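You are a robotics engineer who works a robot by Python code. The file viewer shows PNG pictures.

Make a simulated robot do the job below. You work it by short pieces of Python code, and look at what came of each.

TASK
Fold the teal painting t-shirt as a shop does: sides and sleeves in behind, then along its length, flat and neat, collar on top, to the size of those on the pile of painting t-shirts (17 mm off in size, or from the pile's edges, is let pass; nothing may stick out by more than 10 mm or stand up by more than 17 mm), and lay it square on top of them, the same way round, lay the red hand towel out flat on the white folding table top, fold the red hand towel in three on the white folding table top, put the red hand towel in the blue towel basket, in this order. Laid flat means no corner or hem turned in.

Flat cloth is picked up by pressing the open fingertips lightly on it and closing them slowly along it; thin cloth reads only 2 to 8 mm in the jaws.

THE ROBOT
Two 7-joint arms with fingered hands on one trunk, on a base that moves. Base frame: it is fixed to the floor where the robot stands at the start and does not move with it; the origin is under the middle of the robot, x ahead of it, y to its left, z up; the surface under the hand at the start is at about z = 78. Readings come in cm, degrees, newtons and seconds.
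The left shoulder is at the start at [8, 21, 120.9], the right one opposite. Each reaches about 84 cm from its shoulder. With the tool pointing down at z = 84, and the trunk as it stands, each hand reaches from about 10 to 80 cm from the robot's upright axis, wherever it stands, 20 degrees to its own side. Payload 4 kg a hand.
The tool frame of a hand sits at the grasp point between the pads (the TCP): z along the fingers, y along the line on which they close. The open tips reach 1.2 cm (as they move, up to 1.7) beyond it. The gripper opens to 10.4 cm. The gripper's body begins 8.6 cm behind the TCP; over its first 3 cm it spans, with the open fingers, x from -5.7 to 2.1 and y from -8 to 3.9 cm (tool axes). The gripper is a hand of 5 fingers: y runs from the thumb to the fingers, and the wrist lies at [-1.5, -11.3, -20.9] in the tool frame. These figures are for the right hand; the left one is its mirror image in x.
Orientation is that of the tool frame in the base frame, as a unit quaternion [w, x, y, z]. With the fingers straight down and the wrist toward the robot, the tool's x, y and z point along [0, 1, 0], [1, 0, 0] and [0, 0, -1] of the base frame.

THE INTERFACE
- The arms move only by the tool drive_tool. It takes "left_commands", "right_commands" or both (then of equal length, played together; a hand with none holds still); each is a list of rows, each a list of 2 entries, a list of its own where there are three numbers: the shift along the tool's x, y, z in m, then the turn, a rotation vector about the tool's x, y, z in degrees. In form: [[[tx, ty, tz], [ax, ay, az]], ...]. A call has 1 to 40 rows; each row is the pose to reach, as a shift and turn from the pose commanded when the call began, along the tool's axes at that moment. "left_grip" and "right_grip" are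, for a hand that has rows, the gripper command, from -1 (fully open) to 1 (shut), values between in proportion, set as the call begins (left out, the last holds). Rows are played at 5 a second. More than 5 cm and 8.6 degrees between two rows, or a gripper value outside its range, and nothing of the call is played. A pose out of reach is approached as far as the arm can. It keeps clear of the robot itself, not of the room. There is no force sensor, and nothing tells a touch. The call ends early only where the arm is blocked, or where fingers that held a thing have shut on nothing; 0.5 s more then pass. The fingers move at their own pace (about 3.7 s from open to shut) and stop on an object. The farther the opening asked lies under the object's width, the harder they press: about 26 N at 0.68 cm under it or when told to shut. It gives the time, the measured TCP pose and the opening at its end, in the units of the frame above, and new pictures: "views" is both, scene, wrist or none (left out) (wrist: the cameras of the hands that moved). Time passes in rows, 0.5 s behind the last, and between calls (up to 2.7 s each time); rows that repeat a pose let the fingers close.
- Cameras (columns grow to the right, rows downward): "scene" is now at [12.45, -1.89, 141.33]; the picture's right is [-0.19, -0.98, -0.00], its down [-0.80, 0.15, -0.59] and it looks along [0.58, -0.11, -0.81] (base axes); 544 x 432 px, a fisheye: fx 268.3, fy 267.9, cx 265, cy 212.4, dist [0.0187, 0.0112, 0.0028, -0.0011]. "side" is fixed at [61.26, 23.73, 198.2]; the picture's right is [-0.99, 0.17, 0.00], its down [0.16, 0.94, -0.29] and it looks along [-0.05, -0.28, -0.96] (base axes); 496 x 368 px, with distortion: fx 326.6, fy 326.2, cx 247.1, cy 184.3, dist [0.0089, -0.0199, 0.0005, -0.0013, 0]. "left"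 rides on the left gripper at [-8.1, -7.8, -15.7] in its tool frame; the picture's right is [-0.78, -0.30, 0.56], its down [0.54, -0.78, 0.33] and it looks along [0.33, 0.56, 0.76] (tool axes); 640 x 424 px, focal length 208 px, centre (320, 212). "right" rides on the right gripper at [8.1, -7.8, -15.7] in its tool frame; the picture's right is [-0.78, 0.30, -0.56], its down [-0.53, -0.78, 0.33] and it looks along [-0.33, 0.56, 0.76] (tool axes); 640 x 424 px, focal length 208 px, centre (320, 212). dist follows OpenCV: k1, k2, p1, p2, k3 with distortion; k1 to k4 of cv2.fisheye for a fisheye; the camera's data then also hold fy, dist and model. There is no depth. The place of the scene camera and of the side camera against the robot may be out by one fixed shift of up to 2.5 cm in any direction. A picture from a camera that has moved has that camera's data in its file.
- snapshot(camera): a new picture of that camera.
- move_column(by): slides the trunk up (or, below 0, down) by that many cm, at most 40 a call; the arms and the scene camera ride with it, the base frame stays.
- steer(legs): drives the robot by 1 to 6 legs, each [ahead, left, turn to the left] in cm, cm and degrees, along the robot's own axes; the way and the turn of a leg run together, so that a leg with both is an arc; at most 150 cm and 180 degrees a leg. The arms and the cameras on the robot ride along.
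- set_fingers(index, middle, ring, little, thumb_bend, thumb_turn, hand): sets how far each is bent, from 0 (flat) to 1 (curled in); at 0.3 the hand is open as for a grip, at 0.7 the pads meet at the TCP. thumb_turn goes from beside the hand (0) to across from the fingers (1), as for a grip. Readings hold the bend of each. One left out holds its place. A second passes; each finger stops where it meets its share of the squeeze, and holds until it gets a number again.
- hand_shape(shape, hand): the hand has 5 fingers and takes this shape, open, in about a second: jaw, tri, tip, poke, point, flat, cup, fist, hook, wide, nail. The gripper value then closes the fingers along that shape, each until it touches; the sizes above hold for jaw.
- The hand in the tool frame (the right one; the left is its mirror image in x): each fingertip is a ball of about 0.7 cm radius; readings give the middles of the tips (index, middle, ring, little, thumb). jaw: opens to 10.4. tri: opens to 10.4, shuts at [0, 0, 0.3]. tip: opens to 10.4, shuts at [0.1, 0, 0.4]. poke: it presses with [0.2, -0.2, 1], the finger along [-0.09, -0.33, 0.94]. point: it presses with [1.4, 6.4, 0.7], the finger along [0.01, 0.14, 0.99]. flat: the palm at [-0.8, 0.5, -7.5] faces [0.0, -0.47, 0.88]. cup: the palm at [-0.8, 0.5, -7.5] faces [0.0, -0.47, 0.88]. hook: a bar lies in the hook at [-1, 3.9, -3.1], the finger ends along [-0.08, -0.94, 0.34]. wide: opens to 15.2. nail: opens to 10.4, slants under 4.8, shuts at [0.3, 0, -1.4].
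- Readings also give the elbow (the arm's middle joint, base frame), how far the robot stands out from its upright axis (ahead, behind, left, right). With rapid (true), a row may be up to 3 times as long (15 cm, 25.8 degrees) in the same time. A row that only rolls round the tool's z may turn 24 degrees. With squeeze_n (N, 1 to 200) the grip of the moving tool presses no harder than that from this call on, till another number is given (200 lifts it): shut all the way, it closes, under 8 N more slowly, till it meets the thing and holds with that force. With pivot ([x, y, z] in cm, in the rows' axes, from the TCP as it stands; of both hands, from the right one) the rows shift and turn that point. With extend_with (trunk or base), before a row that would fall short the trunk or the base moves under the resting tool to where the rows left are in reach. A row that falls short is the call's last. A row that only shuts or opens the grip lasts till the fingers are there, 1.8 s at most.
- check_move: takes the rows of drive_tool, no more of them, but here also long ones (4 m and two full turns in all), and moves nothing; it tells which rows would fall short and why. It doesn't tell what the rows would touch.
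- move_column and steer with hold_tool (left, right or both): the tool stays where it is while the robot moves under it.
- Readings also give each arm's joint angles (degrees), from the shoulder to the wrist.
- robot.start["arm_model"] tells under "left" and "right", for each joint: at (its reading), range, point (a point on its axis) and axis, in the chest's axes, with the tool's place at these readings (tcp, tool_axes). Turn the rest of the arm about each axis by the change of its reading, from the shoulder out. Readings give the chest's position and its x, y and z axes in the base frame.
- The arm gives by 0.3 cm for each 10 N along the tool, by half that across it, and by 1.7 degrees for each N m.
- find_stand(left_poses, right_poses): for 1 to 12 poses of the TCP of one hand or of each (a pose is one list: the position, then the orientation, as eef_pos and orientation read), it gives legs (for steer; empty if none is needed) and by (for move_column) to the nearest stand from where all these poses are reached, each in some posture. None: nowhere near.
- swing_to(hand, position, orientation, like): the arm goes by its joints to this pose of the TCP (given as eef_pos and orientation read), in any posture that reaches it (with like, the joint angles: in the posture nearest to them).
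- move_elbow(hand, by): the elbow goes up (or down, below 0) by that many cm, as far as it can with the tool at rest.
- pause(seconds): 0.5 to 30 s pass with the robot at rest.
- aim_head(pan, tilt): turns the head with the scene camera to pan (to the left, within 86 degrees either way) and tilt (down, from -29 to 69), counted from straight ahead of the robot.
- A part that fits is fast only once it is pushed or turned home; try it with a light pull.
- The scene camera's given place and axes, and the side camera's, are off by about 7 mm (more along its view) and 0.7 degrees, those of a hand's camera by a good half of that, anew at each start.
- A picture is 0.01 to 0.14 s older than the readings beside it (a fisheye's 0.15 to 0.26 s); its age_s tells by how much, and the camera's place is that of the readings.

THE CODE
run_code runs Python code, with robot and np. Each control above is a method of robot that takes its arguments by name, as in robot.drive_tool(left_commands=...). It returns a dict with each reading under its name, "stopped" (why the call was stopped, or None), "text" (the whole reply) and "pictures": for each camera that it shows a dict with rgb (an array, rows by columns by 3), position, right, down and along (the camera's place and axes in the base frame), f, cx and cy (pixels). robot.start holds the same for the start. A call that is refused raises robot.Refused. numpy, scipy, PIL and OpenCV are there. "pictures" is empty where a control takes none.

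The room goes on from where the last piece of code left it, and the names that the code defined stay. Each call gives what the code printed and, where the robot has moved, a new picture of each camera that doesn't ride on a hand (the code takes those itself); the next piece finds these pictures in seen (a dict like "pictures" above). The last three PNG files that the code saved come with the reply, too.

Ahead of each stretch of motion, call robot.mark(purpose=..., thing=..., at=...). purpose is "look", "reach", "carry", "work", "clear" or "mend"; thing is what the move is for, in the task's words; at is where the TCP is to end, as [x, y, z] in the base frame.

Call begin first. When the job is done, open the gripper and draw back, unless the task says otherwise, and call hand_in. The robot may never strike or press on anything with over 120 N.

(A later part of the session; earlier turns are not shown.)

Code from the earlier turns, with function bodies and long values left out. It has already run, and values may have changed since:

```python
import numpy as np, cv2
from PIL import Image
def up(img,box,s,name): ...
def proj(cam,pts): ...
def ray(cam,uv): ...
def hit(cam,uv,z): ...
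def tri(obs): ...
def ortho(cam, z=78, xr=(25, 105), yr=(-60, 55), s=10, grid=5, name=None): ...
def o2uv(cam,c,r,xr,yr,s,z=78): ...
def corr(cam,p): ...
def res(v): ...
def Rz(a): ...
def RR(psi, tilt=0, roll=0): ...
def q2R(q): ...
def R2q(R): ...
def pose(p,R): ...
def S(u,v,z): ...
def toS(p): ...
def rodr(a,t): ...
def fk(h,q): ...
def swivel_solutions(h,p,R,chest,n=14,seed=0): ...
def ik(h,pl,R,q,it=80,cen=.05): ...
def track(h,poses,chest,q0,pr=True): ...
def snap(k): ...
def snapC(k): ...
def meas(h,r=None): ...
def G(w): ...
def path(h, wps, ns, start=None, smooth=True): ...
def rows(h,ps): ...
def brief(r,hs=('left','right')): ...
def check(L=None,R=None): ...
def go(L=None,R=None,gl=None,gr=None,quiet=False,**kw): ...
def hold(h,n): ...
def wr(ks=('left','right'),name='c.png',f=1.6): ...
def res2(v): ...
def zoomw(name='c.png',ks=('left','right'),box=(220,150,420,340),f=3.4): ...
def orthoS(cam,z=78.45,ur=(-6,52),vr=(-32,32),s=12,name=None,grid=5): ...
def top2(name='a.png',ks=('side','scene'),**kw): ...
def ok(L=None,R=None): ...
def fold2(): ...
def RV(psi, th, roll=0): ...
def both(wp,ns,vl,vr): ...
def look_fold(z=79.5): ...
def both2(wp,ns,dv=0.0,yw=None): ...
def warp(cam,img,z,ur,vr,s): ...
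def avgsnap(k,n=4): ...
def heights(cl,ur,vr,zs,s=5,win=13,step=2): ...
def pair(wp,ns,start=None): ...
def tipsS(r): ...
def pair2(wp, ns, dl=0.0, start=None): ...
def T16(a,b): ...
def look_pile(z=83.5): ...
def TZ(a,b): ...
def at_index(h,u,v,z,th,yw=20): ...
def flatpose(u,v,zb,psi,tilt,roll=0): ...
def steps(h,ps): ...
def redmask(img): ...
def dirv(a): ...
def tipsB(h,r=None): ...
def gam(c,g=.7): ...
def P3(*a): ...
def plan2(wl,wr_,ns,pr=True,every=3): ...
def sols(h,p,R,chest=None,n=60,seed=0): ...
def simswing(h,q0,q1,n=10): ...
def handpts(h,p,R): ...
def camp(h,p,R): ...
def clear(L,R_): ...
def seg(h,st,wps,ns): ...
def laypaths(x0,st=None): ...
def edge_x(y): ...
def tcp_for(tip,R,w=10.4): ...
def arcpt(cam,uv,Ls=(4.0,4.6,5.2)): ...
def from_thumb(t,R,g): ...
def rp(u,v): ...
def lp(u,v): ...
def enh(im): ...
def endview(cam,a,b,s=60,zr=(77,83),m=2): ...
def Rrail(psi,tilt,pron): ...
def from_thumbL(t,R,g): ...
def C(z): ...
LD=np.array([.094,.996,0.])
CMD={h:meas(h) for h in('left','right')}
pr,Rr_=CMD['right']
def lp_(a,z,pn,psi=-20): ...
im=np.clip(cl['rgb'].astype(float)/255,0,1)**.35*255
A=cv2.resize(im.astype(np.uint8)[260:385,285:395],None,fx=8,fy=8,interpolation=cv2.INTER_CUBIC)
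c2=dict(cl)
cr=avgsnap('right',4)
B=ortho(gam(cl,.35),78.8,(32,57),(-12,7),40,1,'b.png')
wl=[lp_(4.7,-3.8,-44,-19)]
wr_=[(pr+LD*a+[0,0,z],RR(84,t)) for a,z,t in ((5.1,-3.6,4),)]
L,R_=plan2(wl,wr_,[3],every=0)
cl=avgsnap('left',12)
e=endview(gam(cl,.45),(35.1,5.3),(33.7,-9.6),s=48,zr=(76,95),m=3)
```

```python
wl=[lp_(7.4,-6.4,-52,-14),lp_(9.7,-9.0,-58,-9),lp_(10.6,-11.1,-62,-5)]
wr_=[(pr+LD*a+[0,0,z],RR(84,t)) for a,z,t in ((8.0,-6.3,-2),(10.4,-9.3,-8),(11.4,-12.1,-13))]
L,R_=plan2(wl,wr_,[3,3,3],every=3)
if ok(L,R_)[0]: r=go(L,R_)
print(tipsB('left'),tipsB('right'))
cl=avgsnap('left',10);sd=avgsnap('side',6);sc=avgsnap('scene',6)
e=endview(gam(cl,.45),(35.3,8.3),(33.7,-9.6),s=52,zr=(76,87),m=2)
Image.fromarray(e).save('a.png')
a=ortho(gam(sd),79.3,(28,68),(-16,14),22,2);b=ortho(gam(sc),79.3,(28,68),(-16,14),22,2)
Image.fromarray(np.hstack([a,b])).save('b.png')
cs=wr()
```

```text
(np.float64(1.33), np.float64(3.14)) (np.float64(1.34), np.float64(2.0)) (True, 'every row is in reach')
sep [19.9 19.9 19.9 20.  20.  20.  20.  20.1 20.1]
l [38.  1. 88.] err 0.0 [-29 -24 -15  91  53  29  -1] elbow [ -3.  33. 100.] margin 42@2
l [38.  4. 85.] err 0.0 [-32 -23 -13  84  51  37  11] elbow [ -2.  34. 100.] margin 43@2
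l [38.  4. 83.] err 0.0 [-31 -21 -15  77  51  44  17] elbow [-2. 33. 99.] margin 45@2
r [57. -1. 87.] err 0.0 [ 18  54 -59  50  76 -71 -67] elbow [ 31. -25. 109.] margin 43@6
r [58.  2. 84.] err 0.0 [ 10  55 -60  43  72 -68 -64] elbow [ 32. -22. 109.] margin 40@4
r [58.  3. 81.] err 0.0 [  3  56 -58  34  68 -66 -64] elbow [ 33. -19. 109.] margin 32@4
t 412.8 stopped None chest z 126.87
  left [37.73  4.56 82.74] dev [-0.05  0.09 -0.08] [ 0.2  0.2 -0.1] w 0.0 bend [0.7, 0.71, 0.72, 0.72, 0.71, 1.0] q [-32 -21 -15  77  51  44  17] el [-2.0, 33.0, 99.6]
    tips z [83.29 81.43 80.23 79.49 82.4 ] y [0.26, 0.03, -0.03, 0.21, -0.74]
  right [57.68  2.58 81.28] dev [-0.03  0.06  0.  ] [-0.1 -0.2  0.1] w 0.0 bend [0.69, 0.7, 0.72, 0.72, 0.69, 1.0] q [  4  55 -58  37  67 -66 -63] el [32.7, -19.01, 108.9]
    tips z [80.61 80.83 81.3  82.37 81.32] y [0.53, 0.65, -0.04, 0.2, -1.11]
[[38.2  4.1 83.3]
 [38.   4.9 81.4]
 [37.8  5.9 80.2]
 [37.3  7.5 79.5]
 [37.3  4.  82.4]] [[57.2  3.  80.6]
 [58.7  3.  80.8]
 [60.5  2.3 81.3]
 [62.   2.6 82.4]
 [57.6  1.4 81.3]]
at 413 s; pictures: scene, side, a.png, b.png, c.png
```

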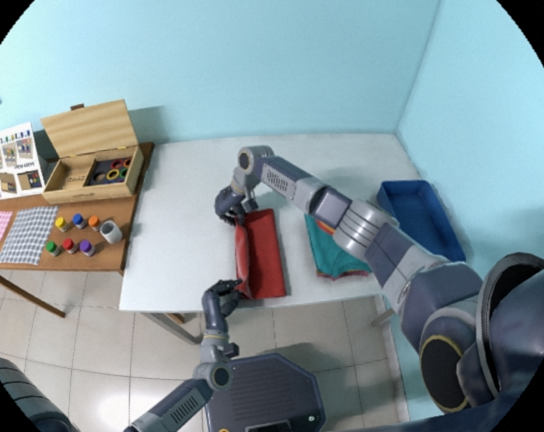

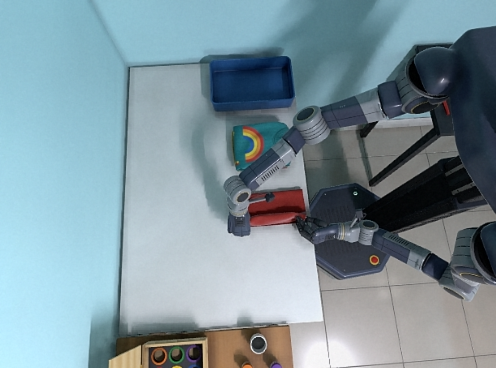

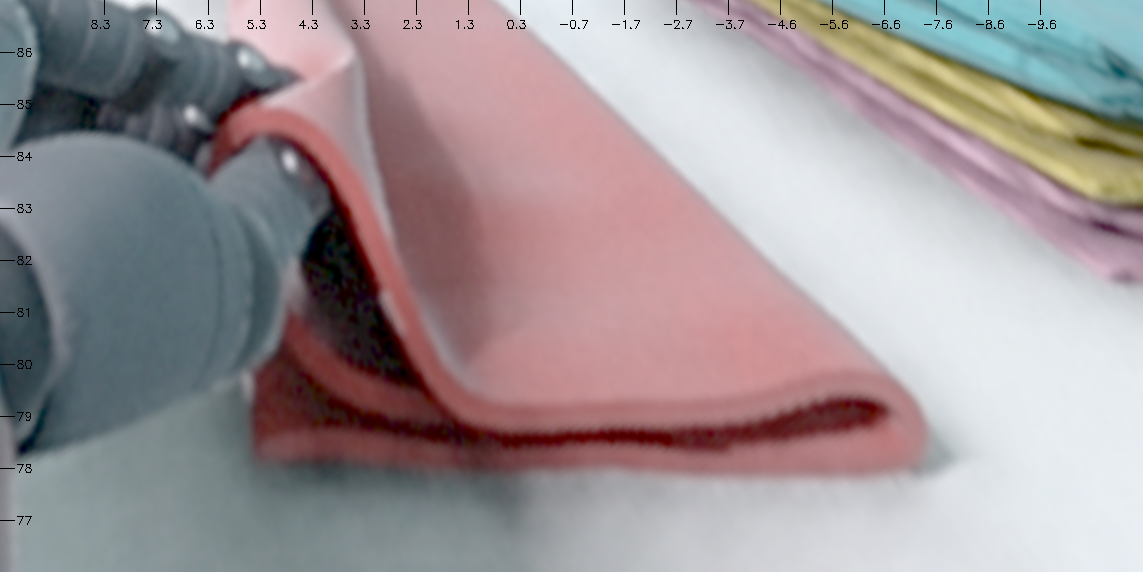

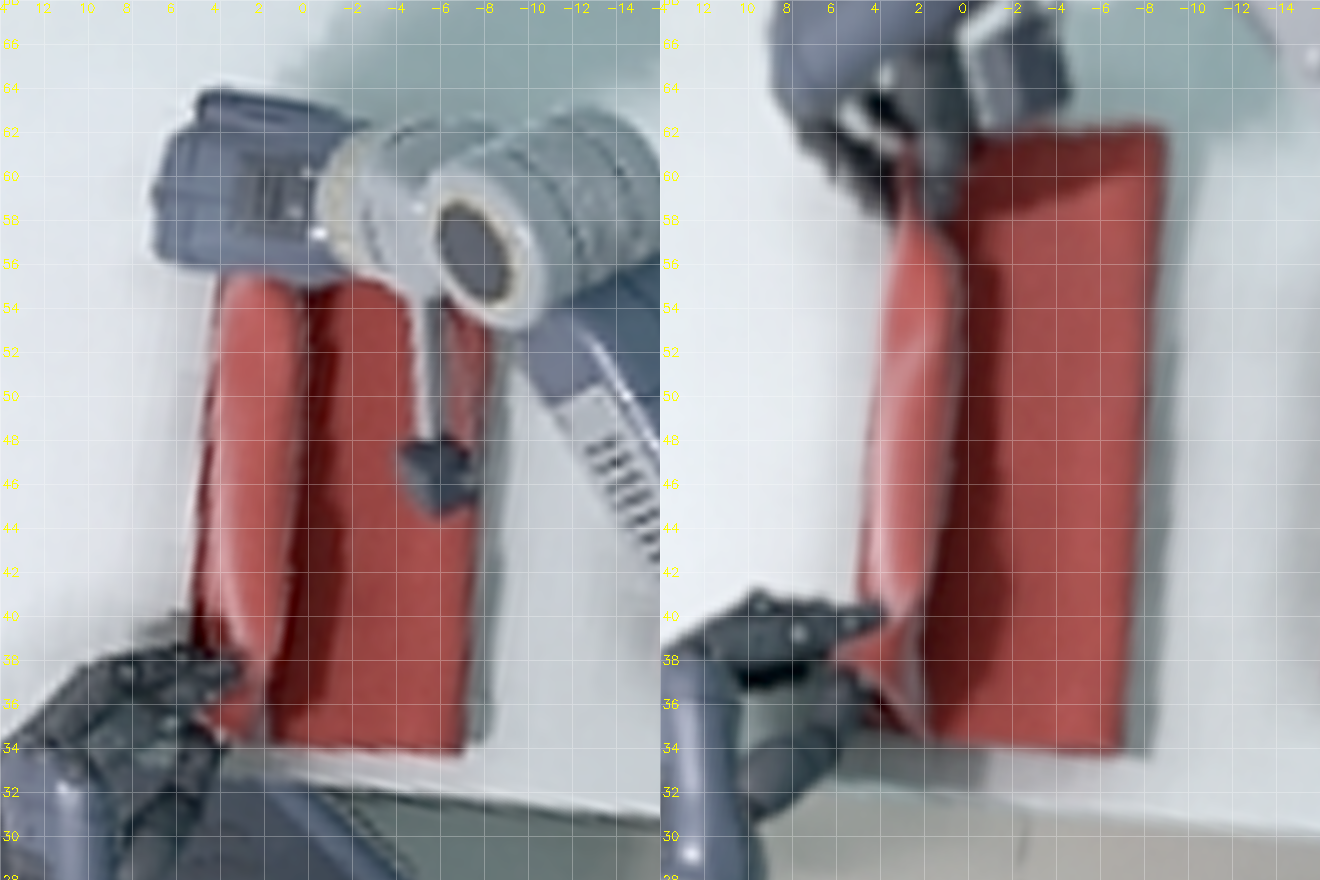

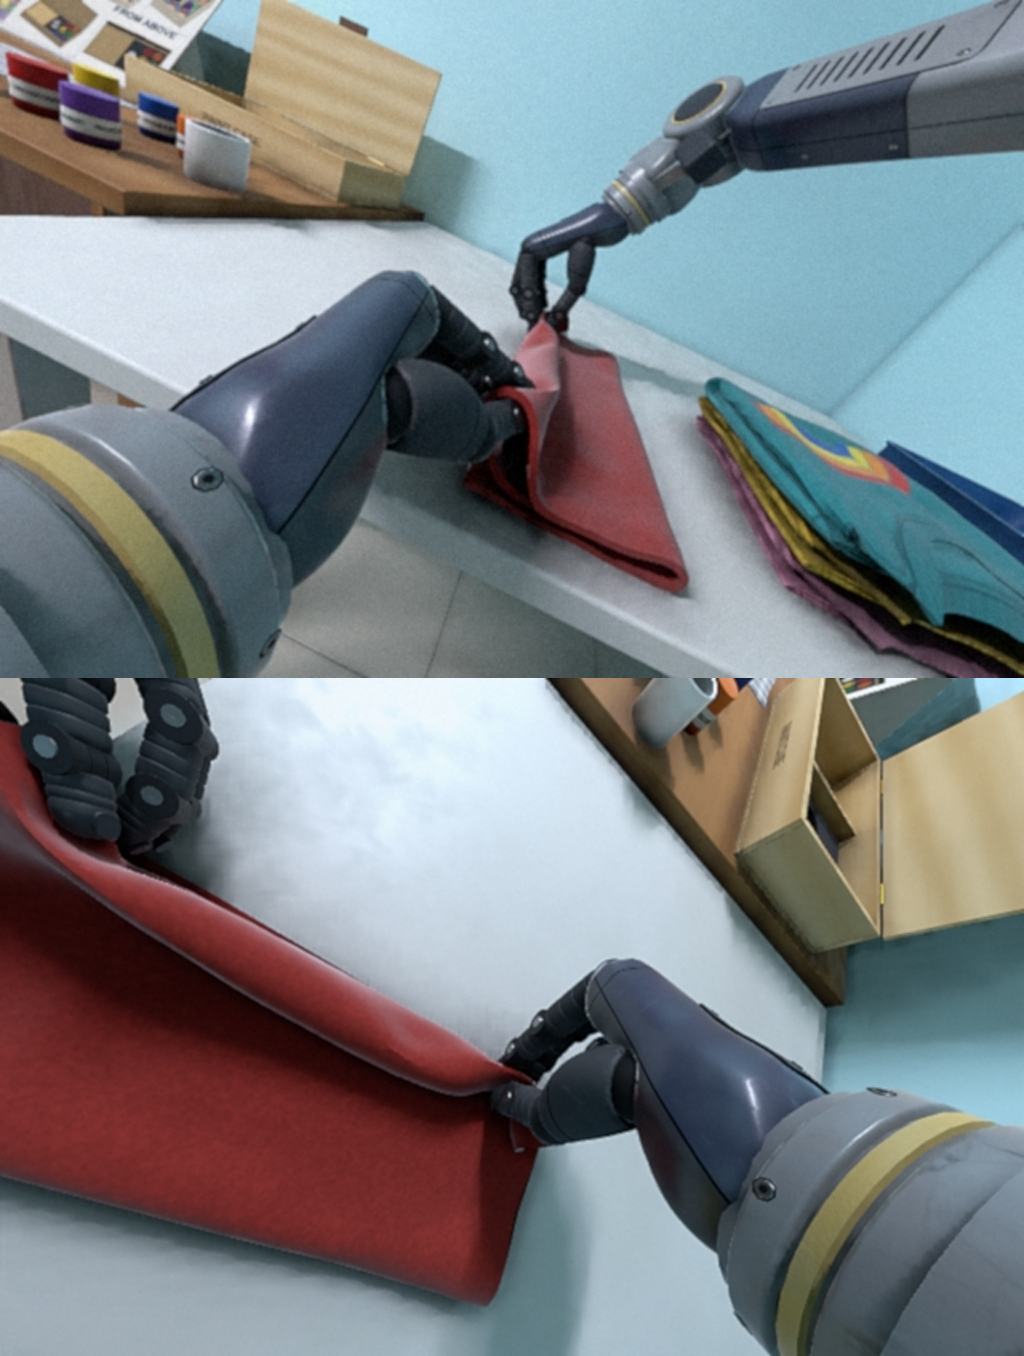

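```python
wl=[lp_(6,-6,-48,-14),lp_(.5,-1.9,-32,-19),lp_(-3.0,-1.15,-22),lp_(-1.8,-2.3,-25),lp_(.1,-3.3,-30),lp_(2.0,-4.2,-36)]
wr_=[(pr+LD*a+[0,0,z],RR(84,t)) for a,z,t in ((6.5,-6.3,-4),(1,-2.1,0),(-2.6,-.95,0),(-1.5,-2.05,0),(.4,-3.2,0),(2.3,-4.3,-2))]
L,R_=plan2(wl,wr_,[4,4,3,2,1,1],every=0)
if ok(L,R_)[0]: r=go(L,R_)
cl=avgsnap('left',12);cr=avgsnap('right',4)
e=endview(gam(cl,.45),(35.1,5.3),(33.7,-9.6),s=48,zr=(76,95),m=3)
Image.fromarray(e).save('a.png')
sd=avgsnap('side',6);sc=avgsnap('scene',6)
a=ortho(gam(sd),78.6,(28,68),(-16,14),22,2);b=ortho(gam(sc),78.6,(28,68),(-16,14),22,2)
Image.fromarray(np.hstack([a,b])).save('b.png')
cs=wr()
```

```text
(np.float64(2.21), np.float64(6.0)) (np.float64(2.22), np.float64(2.25)) (True, 'every row is in reach')
sep [20.  20.  20.  20.  20.  20.  20.  20.  20.  20.  20.  20.  20.  20.
 19.9]
t 416.8 stopped None chest z 126.86
  left [37.05 -4.44 89.89] dev [ 0.01  0.01 -0.07] [ 0.3  0.4 -0. ] w 0.0 bend [0.7, 0.71, 0.72, 0.72, 0.71, 1.0] q [-12 -21 -34  95  67  21 -40] el [-3.4, 29.6, 99.5]
    tips z [90.2  88.89 88.22 88.22 89.32] y [0.26, 0.03, -0.03, 0.21, -0.74]
  right [56.82 -6.52 89.02] dev [-0.04  0.02 -0.06] [-0.2  0.   0.3] w 0.0 bend [0.68, 0.7, 0.72, 0.72, 0.69, 1.0] q [ 26  52 -54  56  72 -80 -70] el [28.8, -27.1, 107.5]
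    tips z [88.53 88.59 89.02 90.16 88.8 ] y [0.64, 0.6, -0.04, 0.2, -1.06]
at 417 s; pictures: scene, side, a.png, b.png, c.png
```

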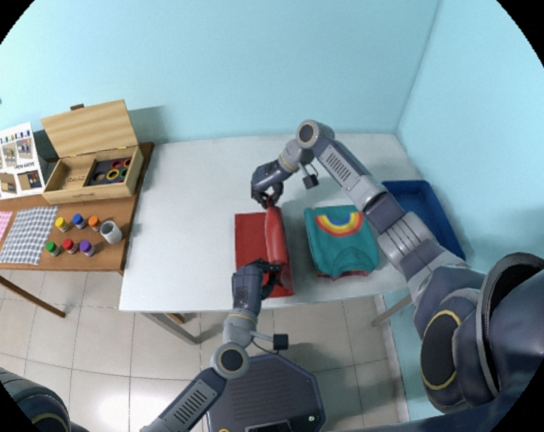

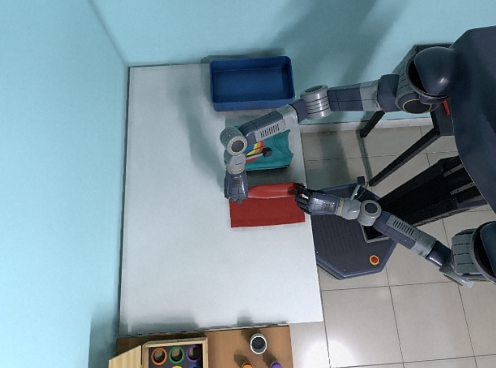

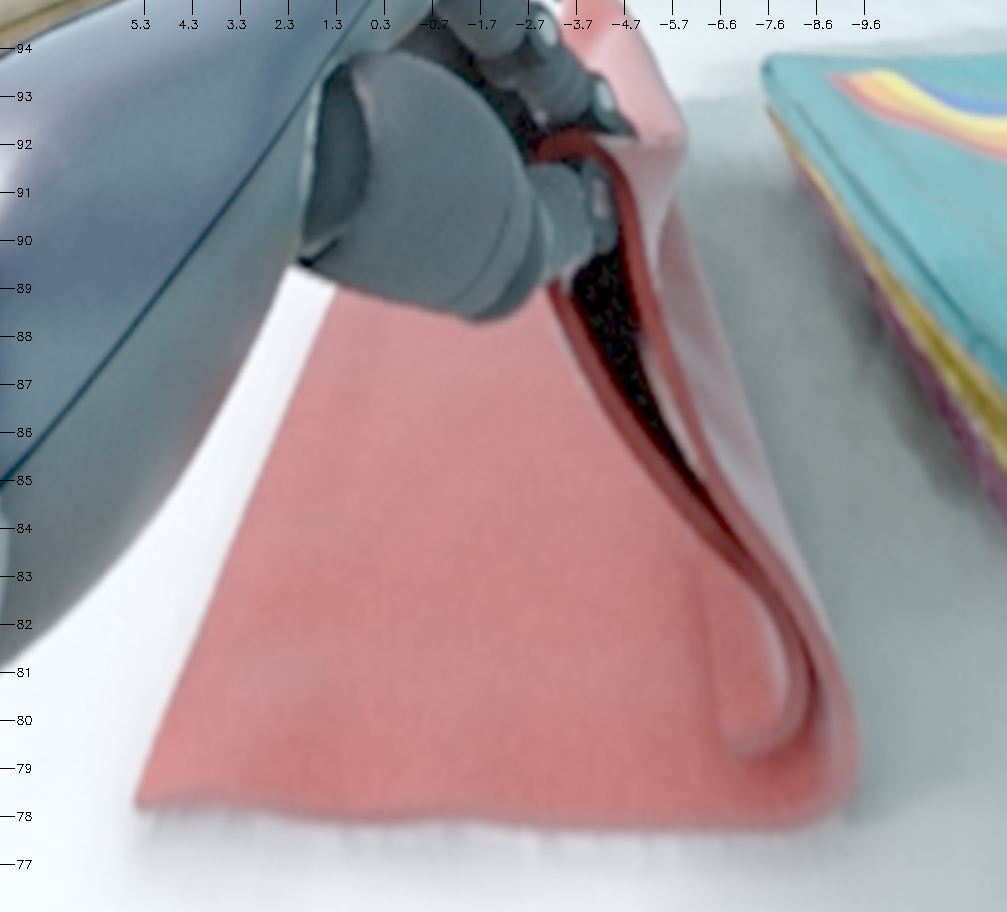

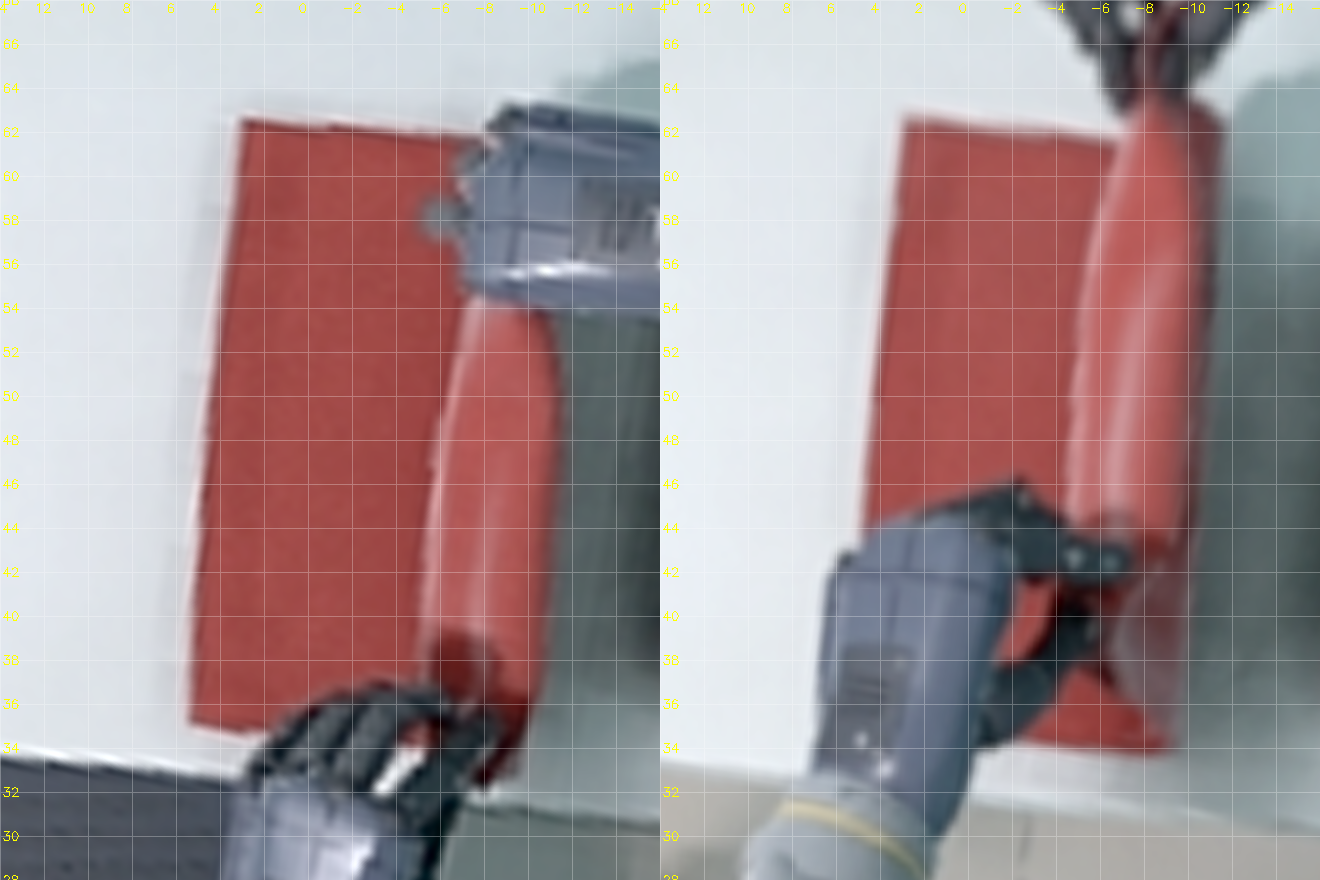

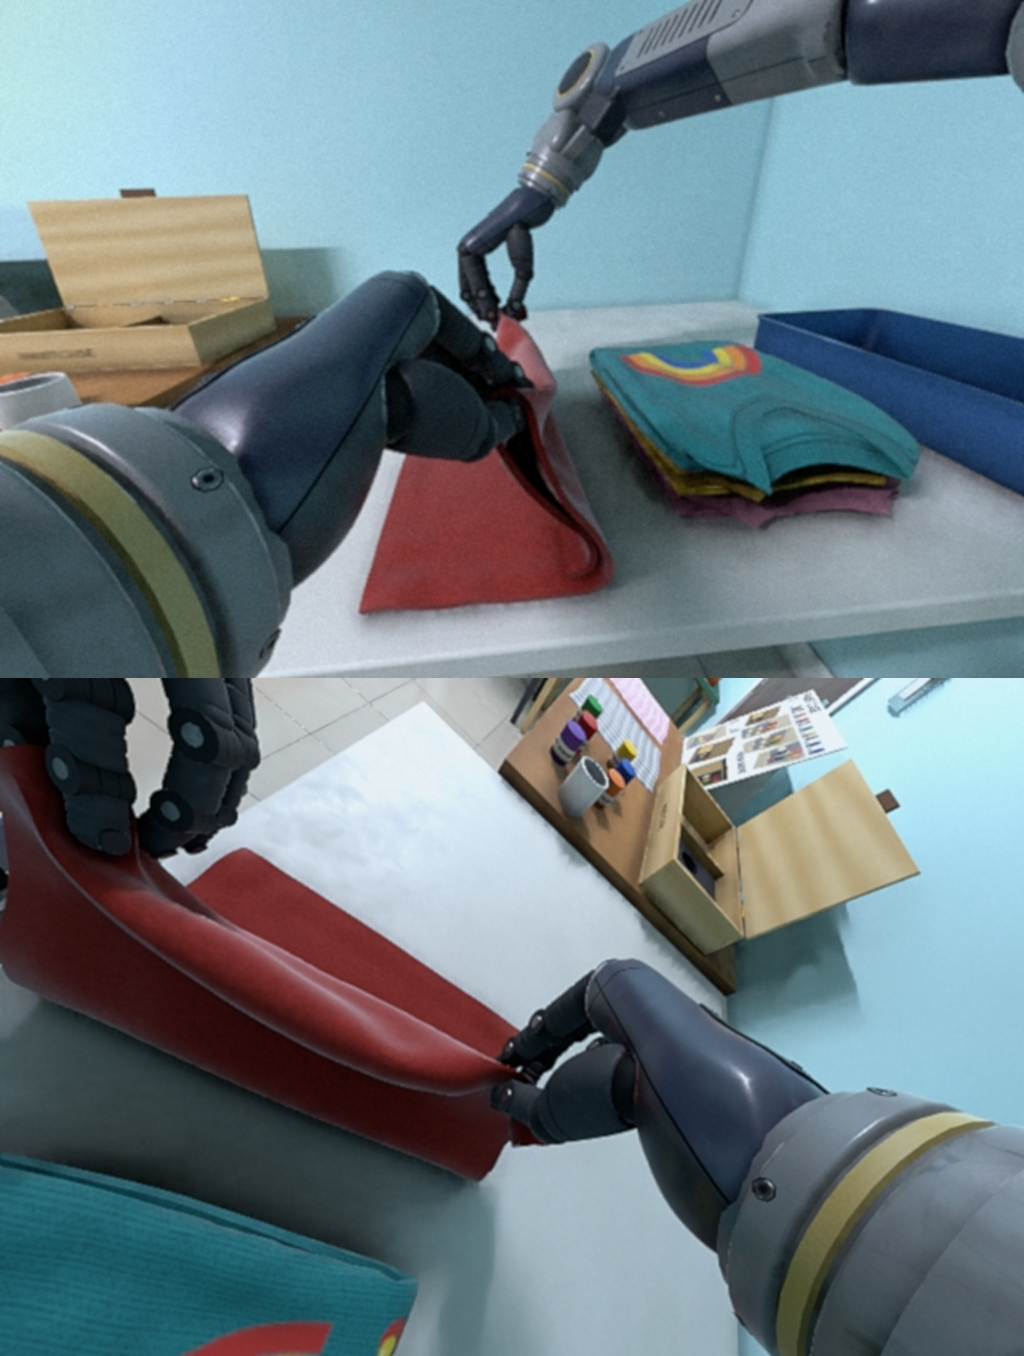

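```python
wl=[lp_(4.7,-3.8,-44,-19),lp_(4.6,-5.6,-46,-17)]
wr_=[(pr+LD*a+[0,0,z],RR(84,t)) for a,z,t in ((5.1,-3.6,0),(5.0,-5.8,-4))]
L,R_=plan2(wl,wr_,[3,3],every=0)
if ok(L,R_)[0]: r=go(L,R_)
cl=avgsnap('left',12);cr=avgsnap('right',4)
e=endview(gam(cl,.45),(35.1,5.3),(33.7,-9.6),s=48,zr=(76,95),m=3)
Image.fromarray(e).save('a.png')
sd=avgsnap('side',6);sc=avgsnap('scene',6)
a=ortho(gam(sd),79,(28,68),(-16,14),22,2);b=ortho(gam(sc),79,(28,68),(-16,14),22,2)
Image.fromarray(np.hstack([a,b])).save('b.png')
cs=wr()
```

```text
(np.float64(1.37), np.float64(2.69)) (np.float64(1.44), np.float64(1.33)) (True, 'every row is in reach')
sep [19.9 19.9 19.9 19.9 19.9 19.9]
t 418.5 stopped None chest z 126.86
  left [37.26 -1.65 88.45] dev [-0.04  0.09 -0.03] [ 0.2 -0.3 -0. ] w 0.0 bend [0.7, 0.71, 0.72, 0.72, 0.71, 1.0] q [-25 -22 -21  92  57  26 -14] el [-2.9, 32.1, 99.7]
    tips z [88.86 87.31 86.41 86.11 87.95] y [0.26, 0.03, -0.03, 0.21, -0.74]
  right [57.03 -3.81 87.54] dev [-0.08  0.04 -0.04] [0.1 0.  0.3] w 0.0 bend [0.68, 0.7, 0.72, 0.72, 0.69, 1.0] q [ 21  52 -54  54  70 -77 -67] el [29.7, -25.4, 107.5]
    tips z [87.03 87.09 87.54 88.67 87.35] y [0.64, 0.6, -0.04, 0.2, -1.06]
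at 419 s; pictures: scene, side, a.png, b.png, c.png
```

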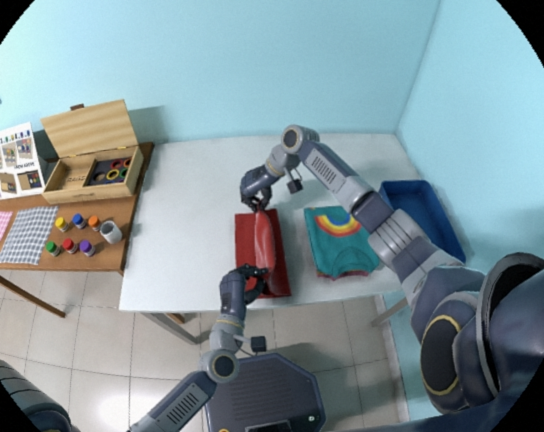

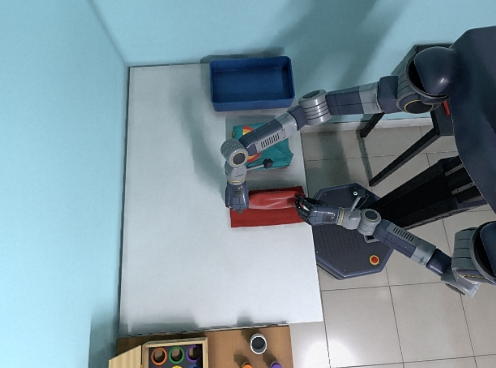

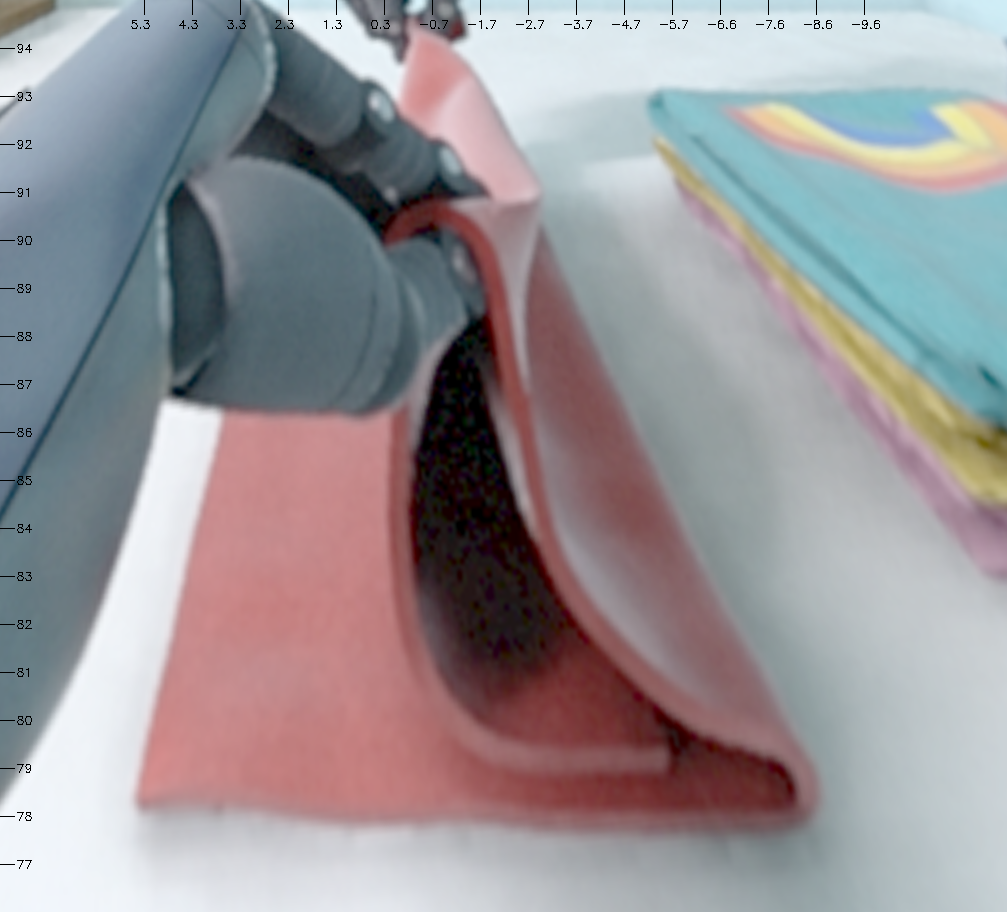

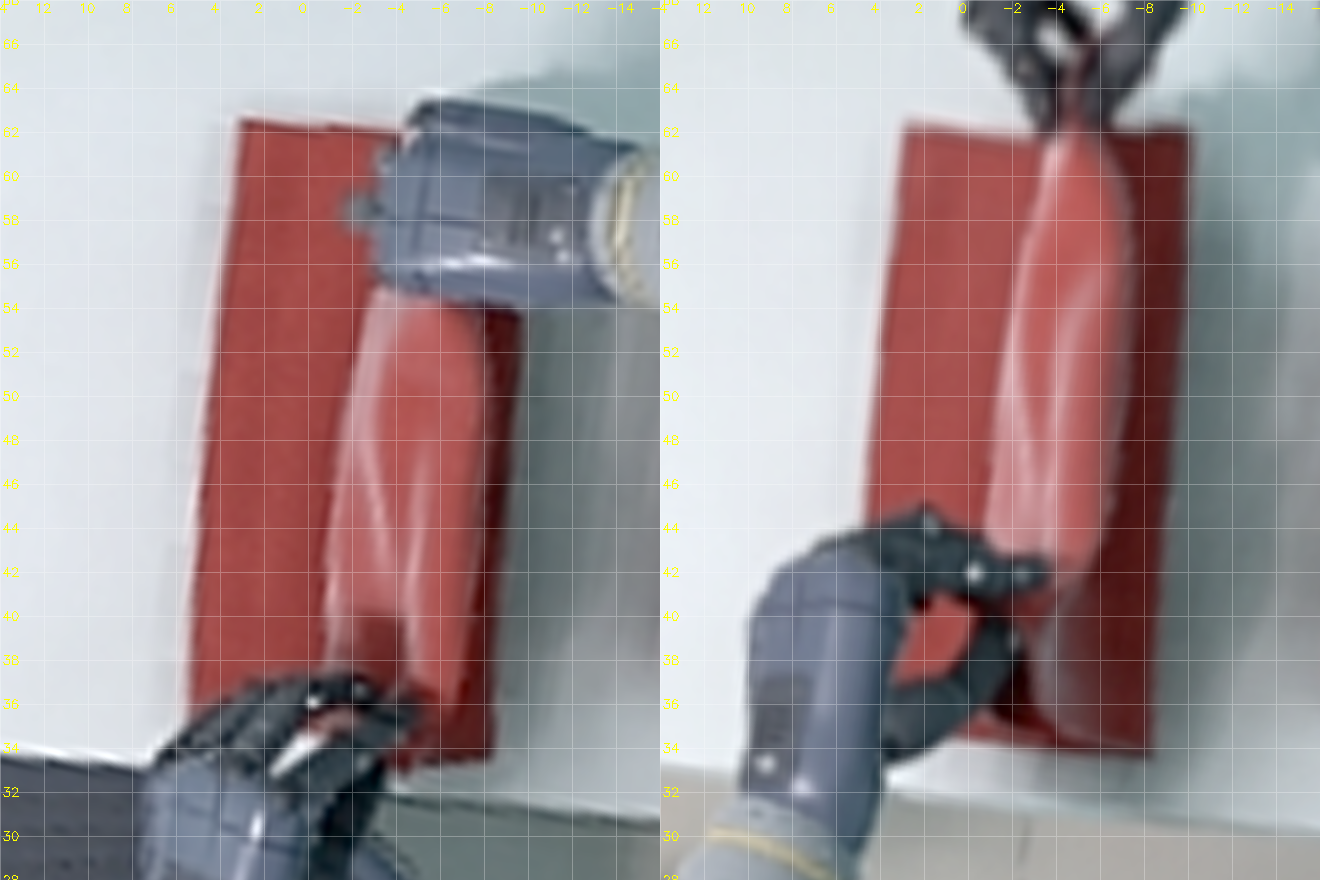

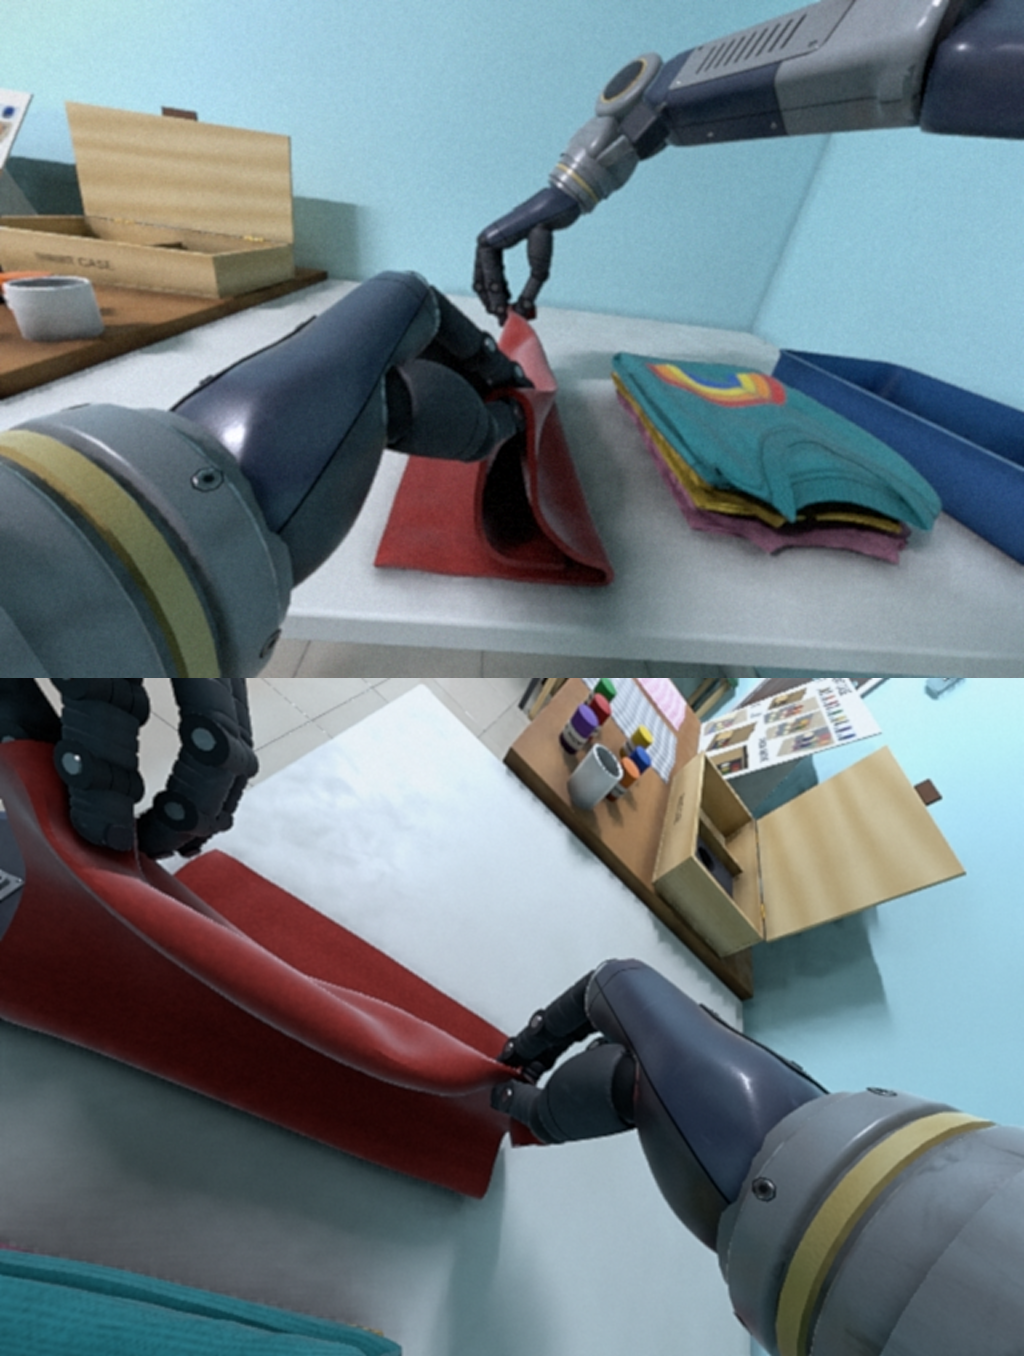

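```python
wl=[lp_(6.1,-7.9,-50,-13),lp_(7.7,-10.0,-52,-9),lp_(8.7,-11.5,-52,-6)]
wr_=[(pr+LD*a+[0,0,z],RR(84,t)) for a,z,t in ((6.6,-8.4,-10),(8.4,-10.9,-17),(9.7,-12.7,-22))]
L,R_=plan2(wl,wr_,[2,2,2],every=2)
if ok(L,R_)[0]: r=go(L,R_)
print(tipsB('left'),tipsB('right'))
cl=avgsnap('left',10);sd=avgsnap('side',6);sc=avgsnap('scene',6)
e=endview(gam(cl,.45),(35.3,8.3),(33.7,-9.6),s=52,zr=(76,87),m=2)
Image.fromarray(e).save('a.png')
a=ortho(gam(sd),79.3,(28,68),(-16,14),22,2);b=ortho(gam(sc),79.3,(28,68),(-16,14),22,2)
Image.fromarray(np.hstack([a,b])).save('b.png')
cs=wr()
```

```text
(np.float64(1.43), np.float64(2.83)) (np.float64(1.6), np.float64(3.5)) (True, 'every row is in reach')
sep [20.  20.  20.  20.  20.1 20.1]
l [37. -0. 86.] err 0.0 [-28 -21 -19  87  56  33  -5] elbow [-2. 32. 99.] margin 45@2
l [38.  1. 84.] err 0.0 [-28 -20 -19  81  54  39   1] elbow [-2. 32. 99.] margin 45@2
l [38.  2. 83.] err 0.0 [-27 -20 -21  78  55  43   2] elbow [-2. 32. 99.] margin 46@2
r [57. -2. 85.] err 0.0 [ 15  55 -62  47  71 -71 -64] elbow [ 31. -24. 109.] margin 43@6
r [57. -0. 82.] err 0.0 [  7  57 -63  39  67 -69 -61] elbow [ 33. -21. 110.] margin 37@4
r [58.  1. 81.] err 0.0 [ -1  58 -62  31  64 -68 -60] elbow [ 34. -17. 110.] margin 29@4
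t 420.3 stopped None chest z 126.82
  left [37.54  2.64 82.47] dev [-0.07  0.14 -0.05] [ 0.3 -0.  -0.2] w 0.0 bend [0.7, 0.71, 0.72, 0.72, 0.71, 1.0] q [-28 -20 -20  78  54  43   2] el [-1.9, 32.1, 99.3]
    tips z [82.94 81.25 80.23 79.77 82.03] y [0.26, 0.03, -0.03, 0.21, -0.74]
  right [57.56  0.88 80.66] dev [ 0.01  0.05 -0.02] [-0.1  0.   0. ] w 0.0 bend [0.69, 0.71, 0.72, 0.72, 0.69, 1.0] q [  0  58 -61  33  62 -69 -59] el [33.6, -17.69, 109.9]
    tips z [80.02 80.1  80.67 81.65 80.71] y [0.46, 0.59, -0.04, 0.2, -1.11]
[[37.9  2.1 82.9]
 [37.9  3.2 81.3]
 [37.7  4.4 80.2]
 [37.3  6.1 79.8]
 [37.1  2.1 82. ]] [[56.9  1.2 80. ]
 [58.6  1.2 80.1]
 [60.3  0.6 80.7]
 [61.9  1.  81.7]
 [57.3 -0.3 80.7]]
at 420 s; pictures: scene, side, a.png, b.png, c.png
```

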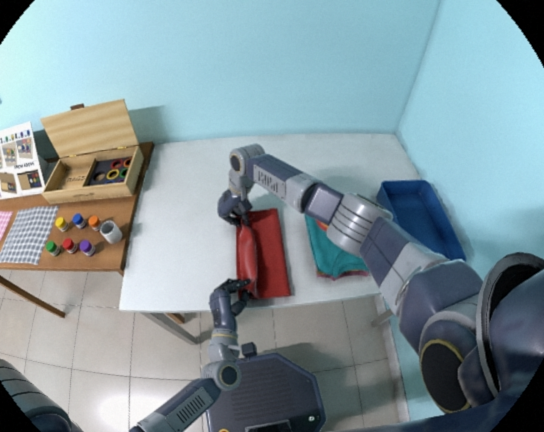

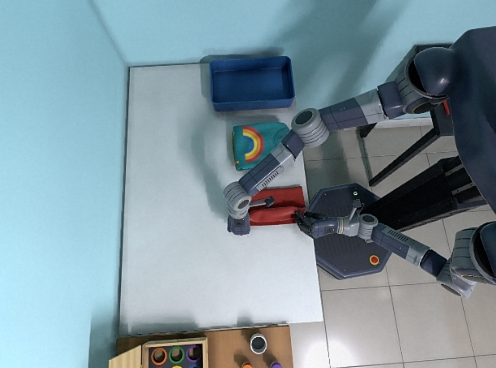

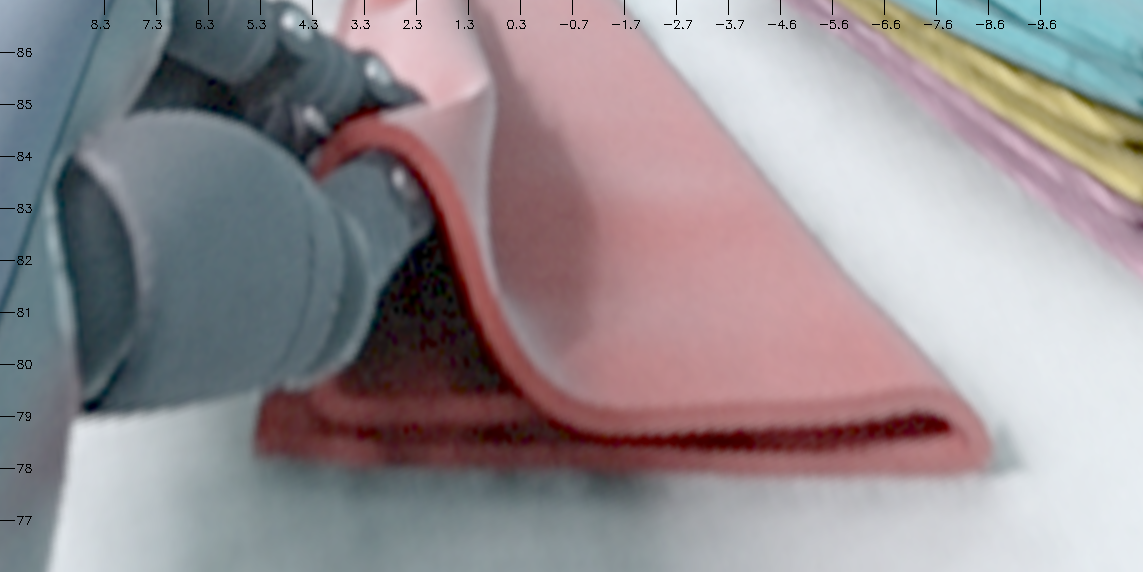

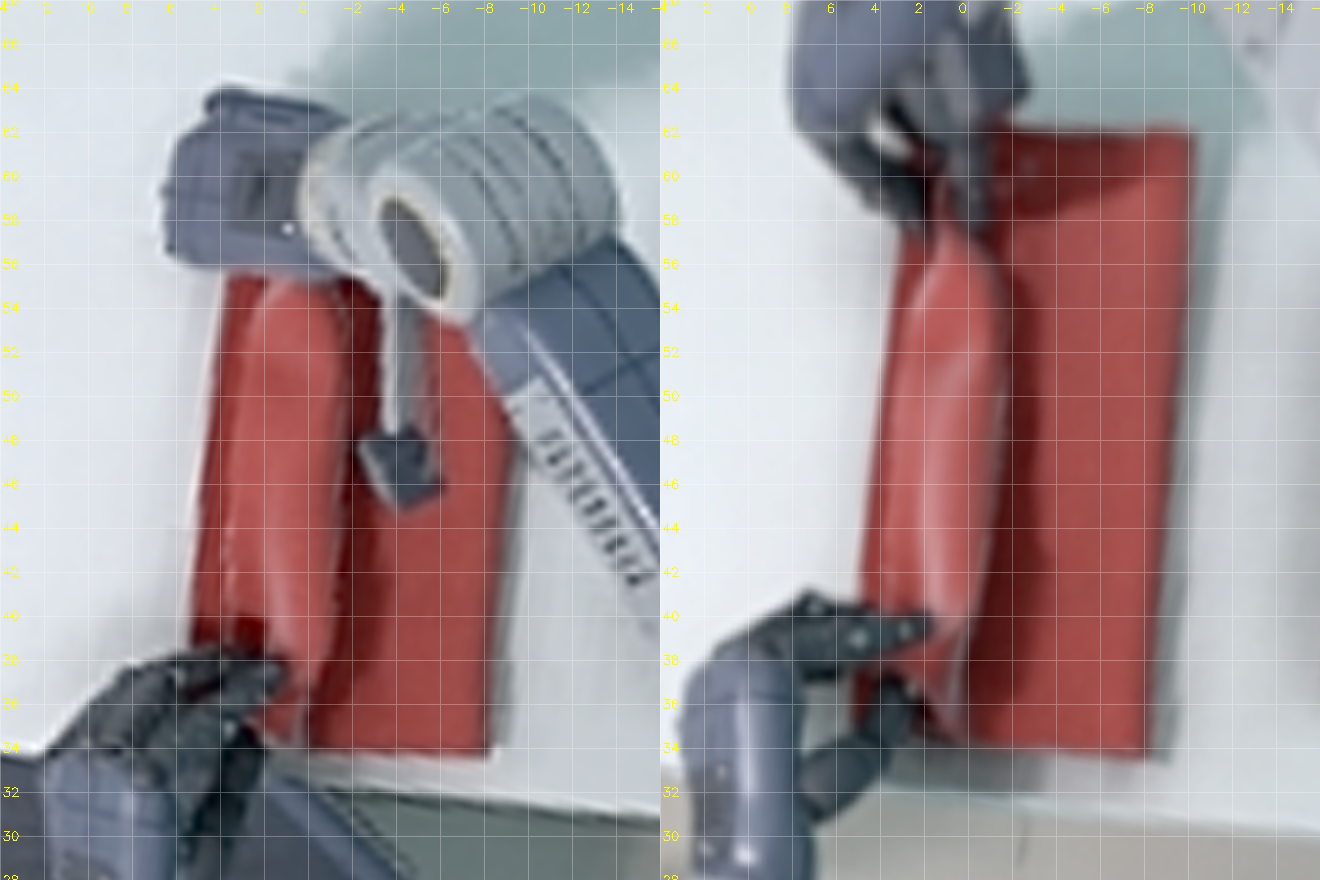

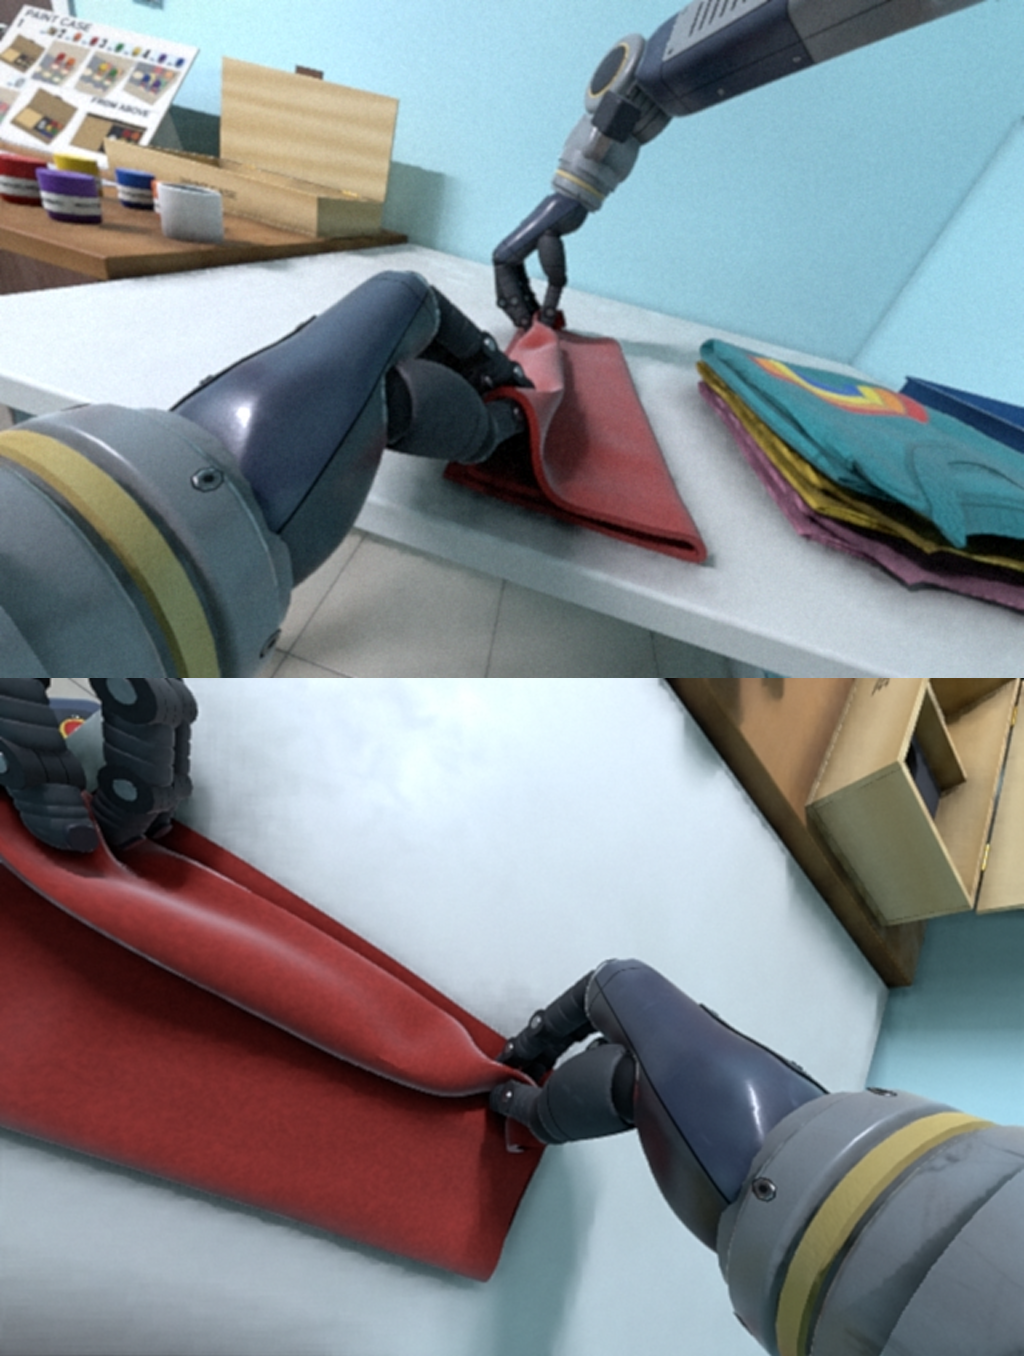

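```python
pr1,Rr1=CMD['right']
def lth(t,R,g): return (np.array(t,float)-R@np.array([0,-g/2,.25]),R)
L=[]
for i in range(1,8):
    f=i/7;g=min(5.0,1.3+.56*i)
    L.append(lth(P3(37.1-.6*f,2.1+2.9*f,82.05-1.05*f),Rrail(-6,44,-52+30*f),g))
L+=seg('left',L[-1],[lth(P3(32.3,5.6,81.0),Rrail(-6,44,-18),5.0),(P3(33,10,87),Rrail(-18,38,-8)),(P3(37,17,91),Rrail(-32,28,0))],[3,3,3])
R_=path('right',[(pr1+LD*3.5+[0,0,1.5],RR(84,-8)),(pr1+LD*5+[0,0,4],RR(82,0)),(P3(56,2,91),RR(70,8))],[7,3,6])
print(steps('left',L),steps('right',R_),ok(L,R_));clear(L,R_)
robot.mark(purpose='clear',thing='red hand towel (folded in three)',at=[56,2,91])
if ok(L,R_)[0]: r=go(L,R_,gl=G(3.6),gr=G(4.0))
cl=avgsnap('left',8);sd=avgsnap('side',6);sc=avgsnap('scene',6)
e=endview(gam(cl,.45),(35.3,8.3),(33.7,-9.6),s=52,zr=(76,85),m=2)
Image.fromarray(e).save('a.png')
a=ortho(gam(sd),79.3,(28,68),(-16,14),22,2);b=ortho(gam(sc),79.3,(28,68),(-16,14),22,2)
Image.fromarray(np.hstack([a,b])).save('b.png')
cs=wr()
```

```text
(np.float64(3.61), np.float64(6.49)) (np.float64(1.8), np.float64(2.75)) (True, 'every row is in reach')
camL-handR [36.  36.  36.  35.9 35.9 36.  36.1 38.  39.6 40.5 40.9 40.9 40.7 40.
 38.8 37.5]
camR-handL [17.9 17.8 17.8 17.8 17.8 17.8 17.9 19.3 20.7 21.8 22.  21.8 21.9 22.1
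 22.5 23.9]
t 424.1 stopped None chest z 126.88
  left [36.94 17.05 91.  ] dev [-0.06  0.05  0.  ] [-0.2  0.3 -0.1] w 3.84 bend [0.57, 0.56, 0.56, 0.56, 0.55, 1.0] q [-25 -35  20 121  55 -33 -50] el [-8.9, 33.3, 103.5]
    tips z [91.9  91.81 92.17 93.35 89.47] y [2.53, 2.59, 2.62, 2.71, -2.58]
  right [55.86  2.06 90.91] dev [-0.14  0.06 -0.09] [-0.1 -0.1  0.1] w 4.06 bend [0.55, 0.54, 0.55, 0.54, 0.55, 1.0] q [ 24  43 -52  70  66 -67 -50] el [26.1, -25.3, 104.2]
    tips z [90.89 90.87 91.26 92.53 90.25] y [2.71, 2.79, 2.67, 3.01, -2.73]
at 424 s; pictures: scene, side, a.png, b.png, c.png
```

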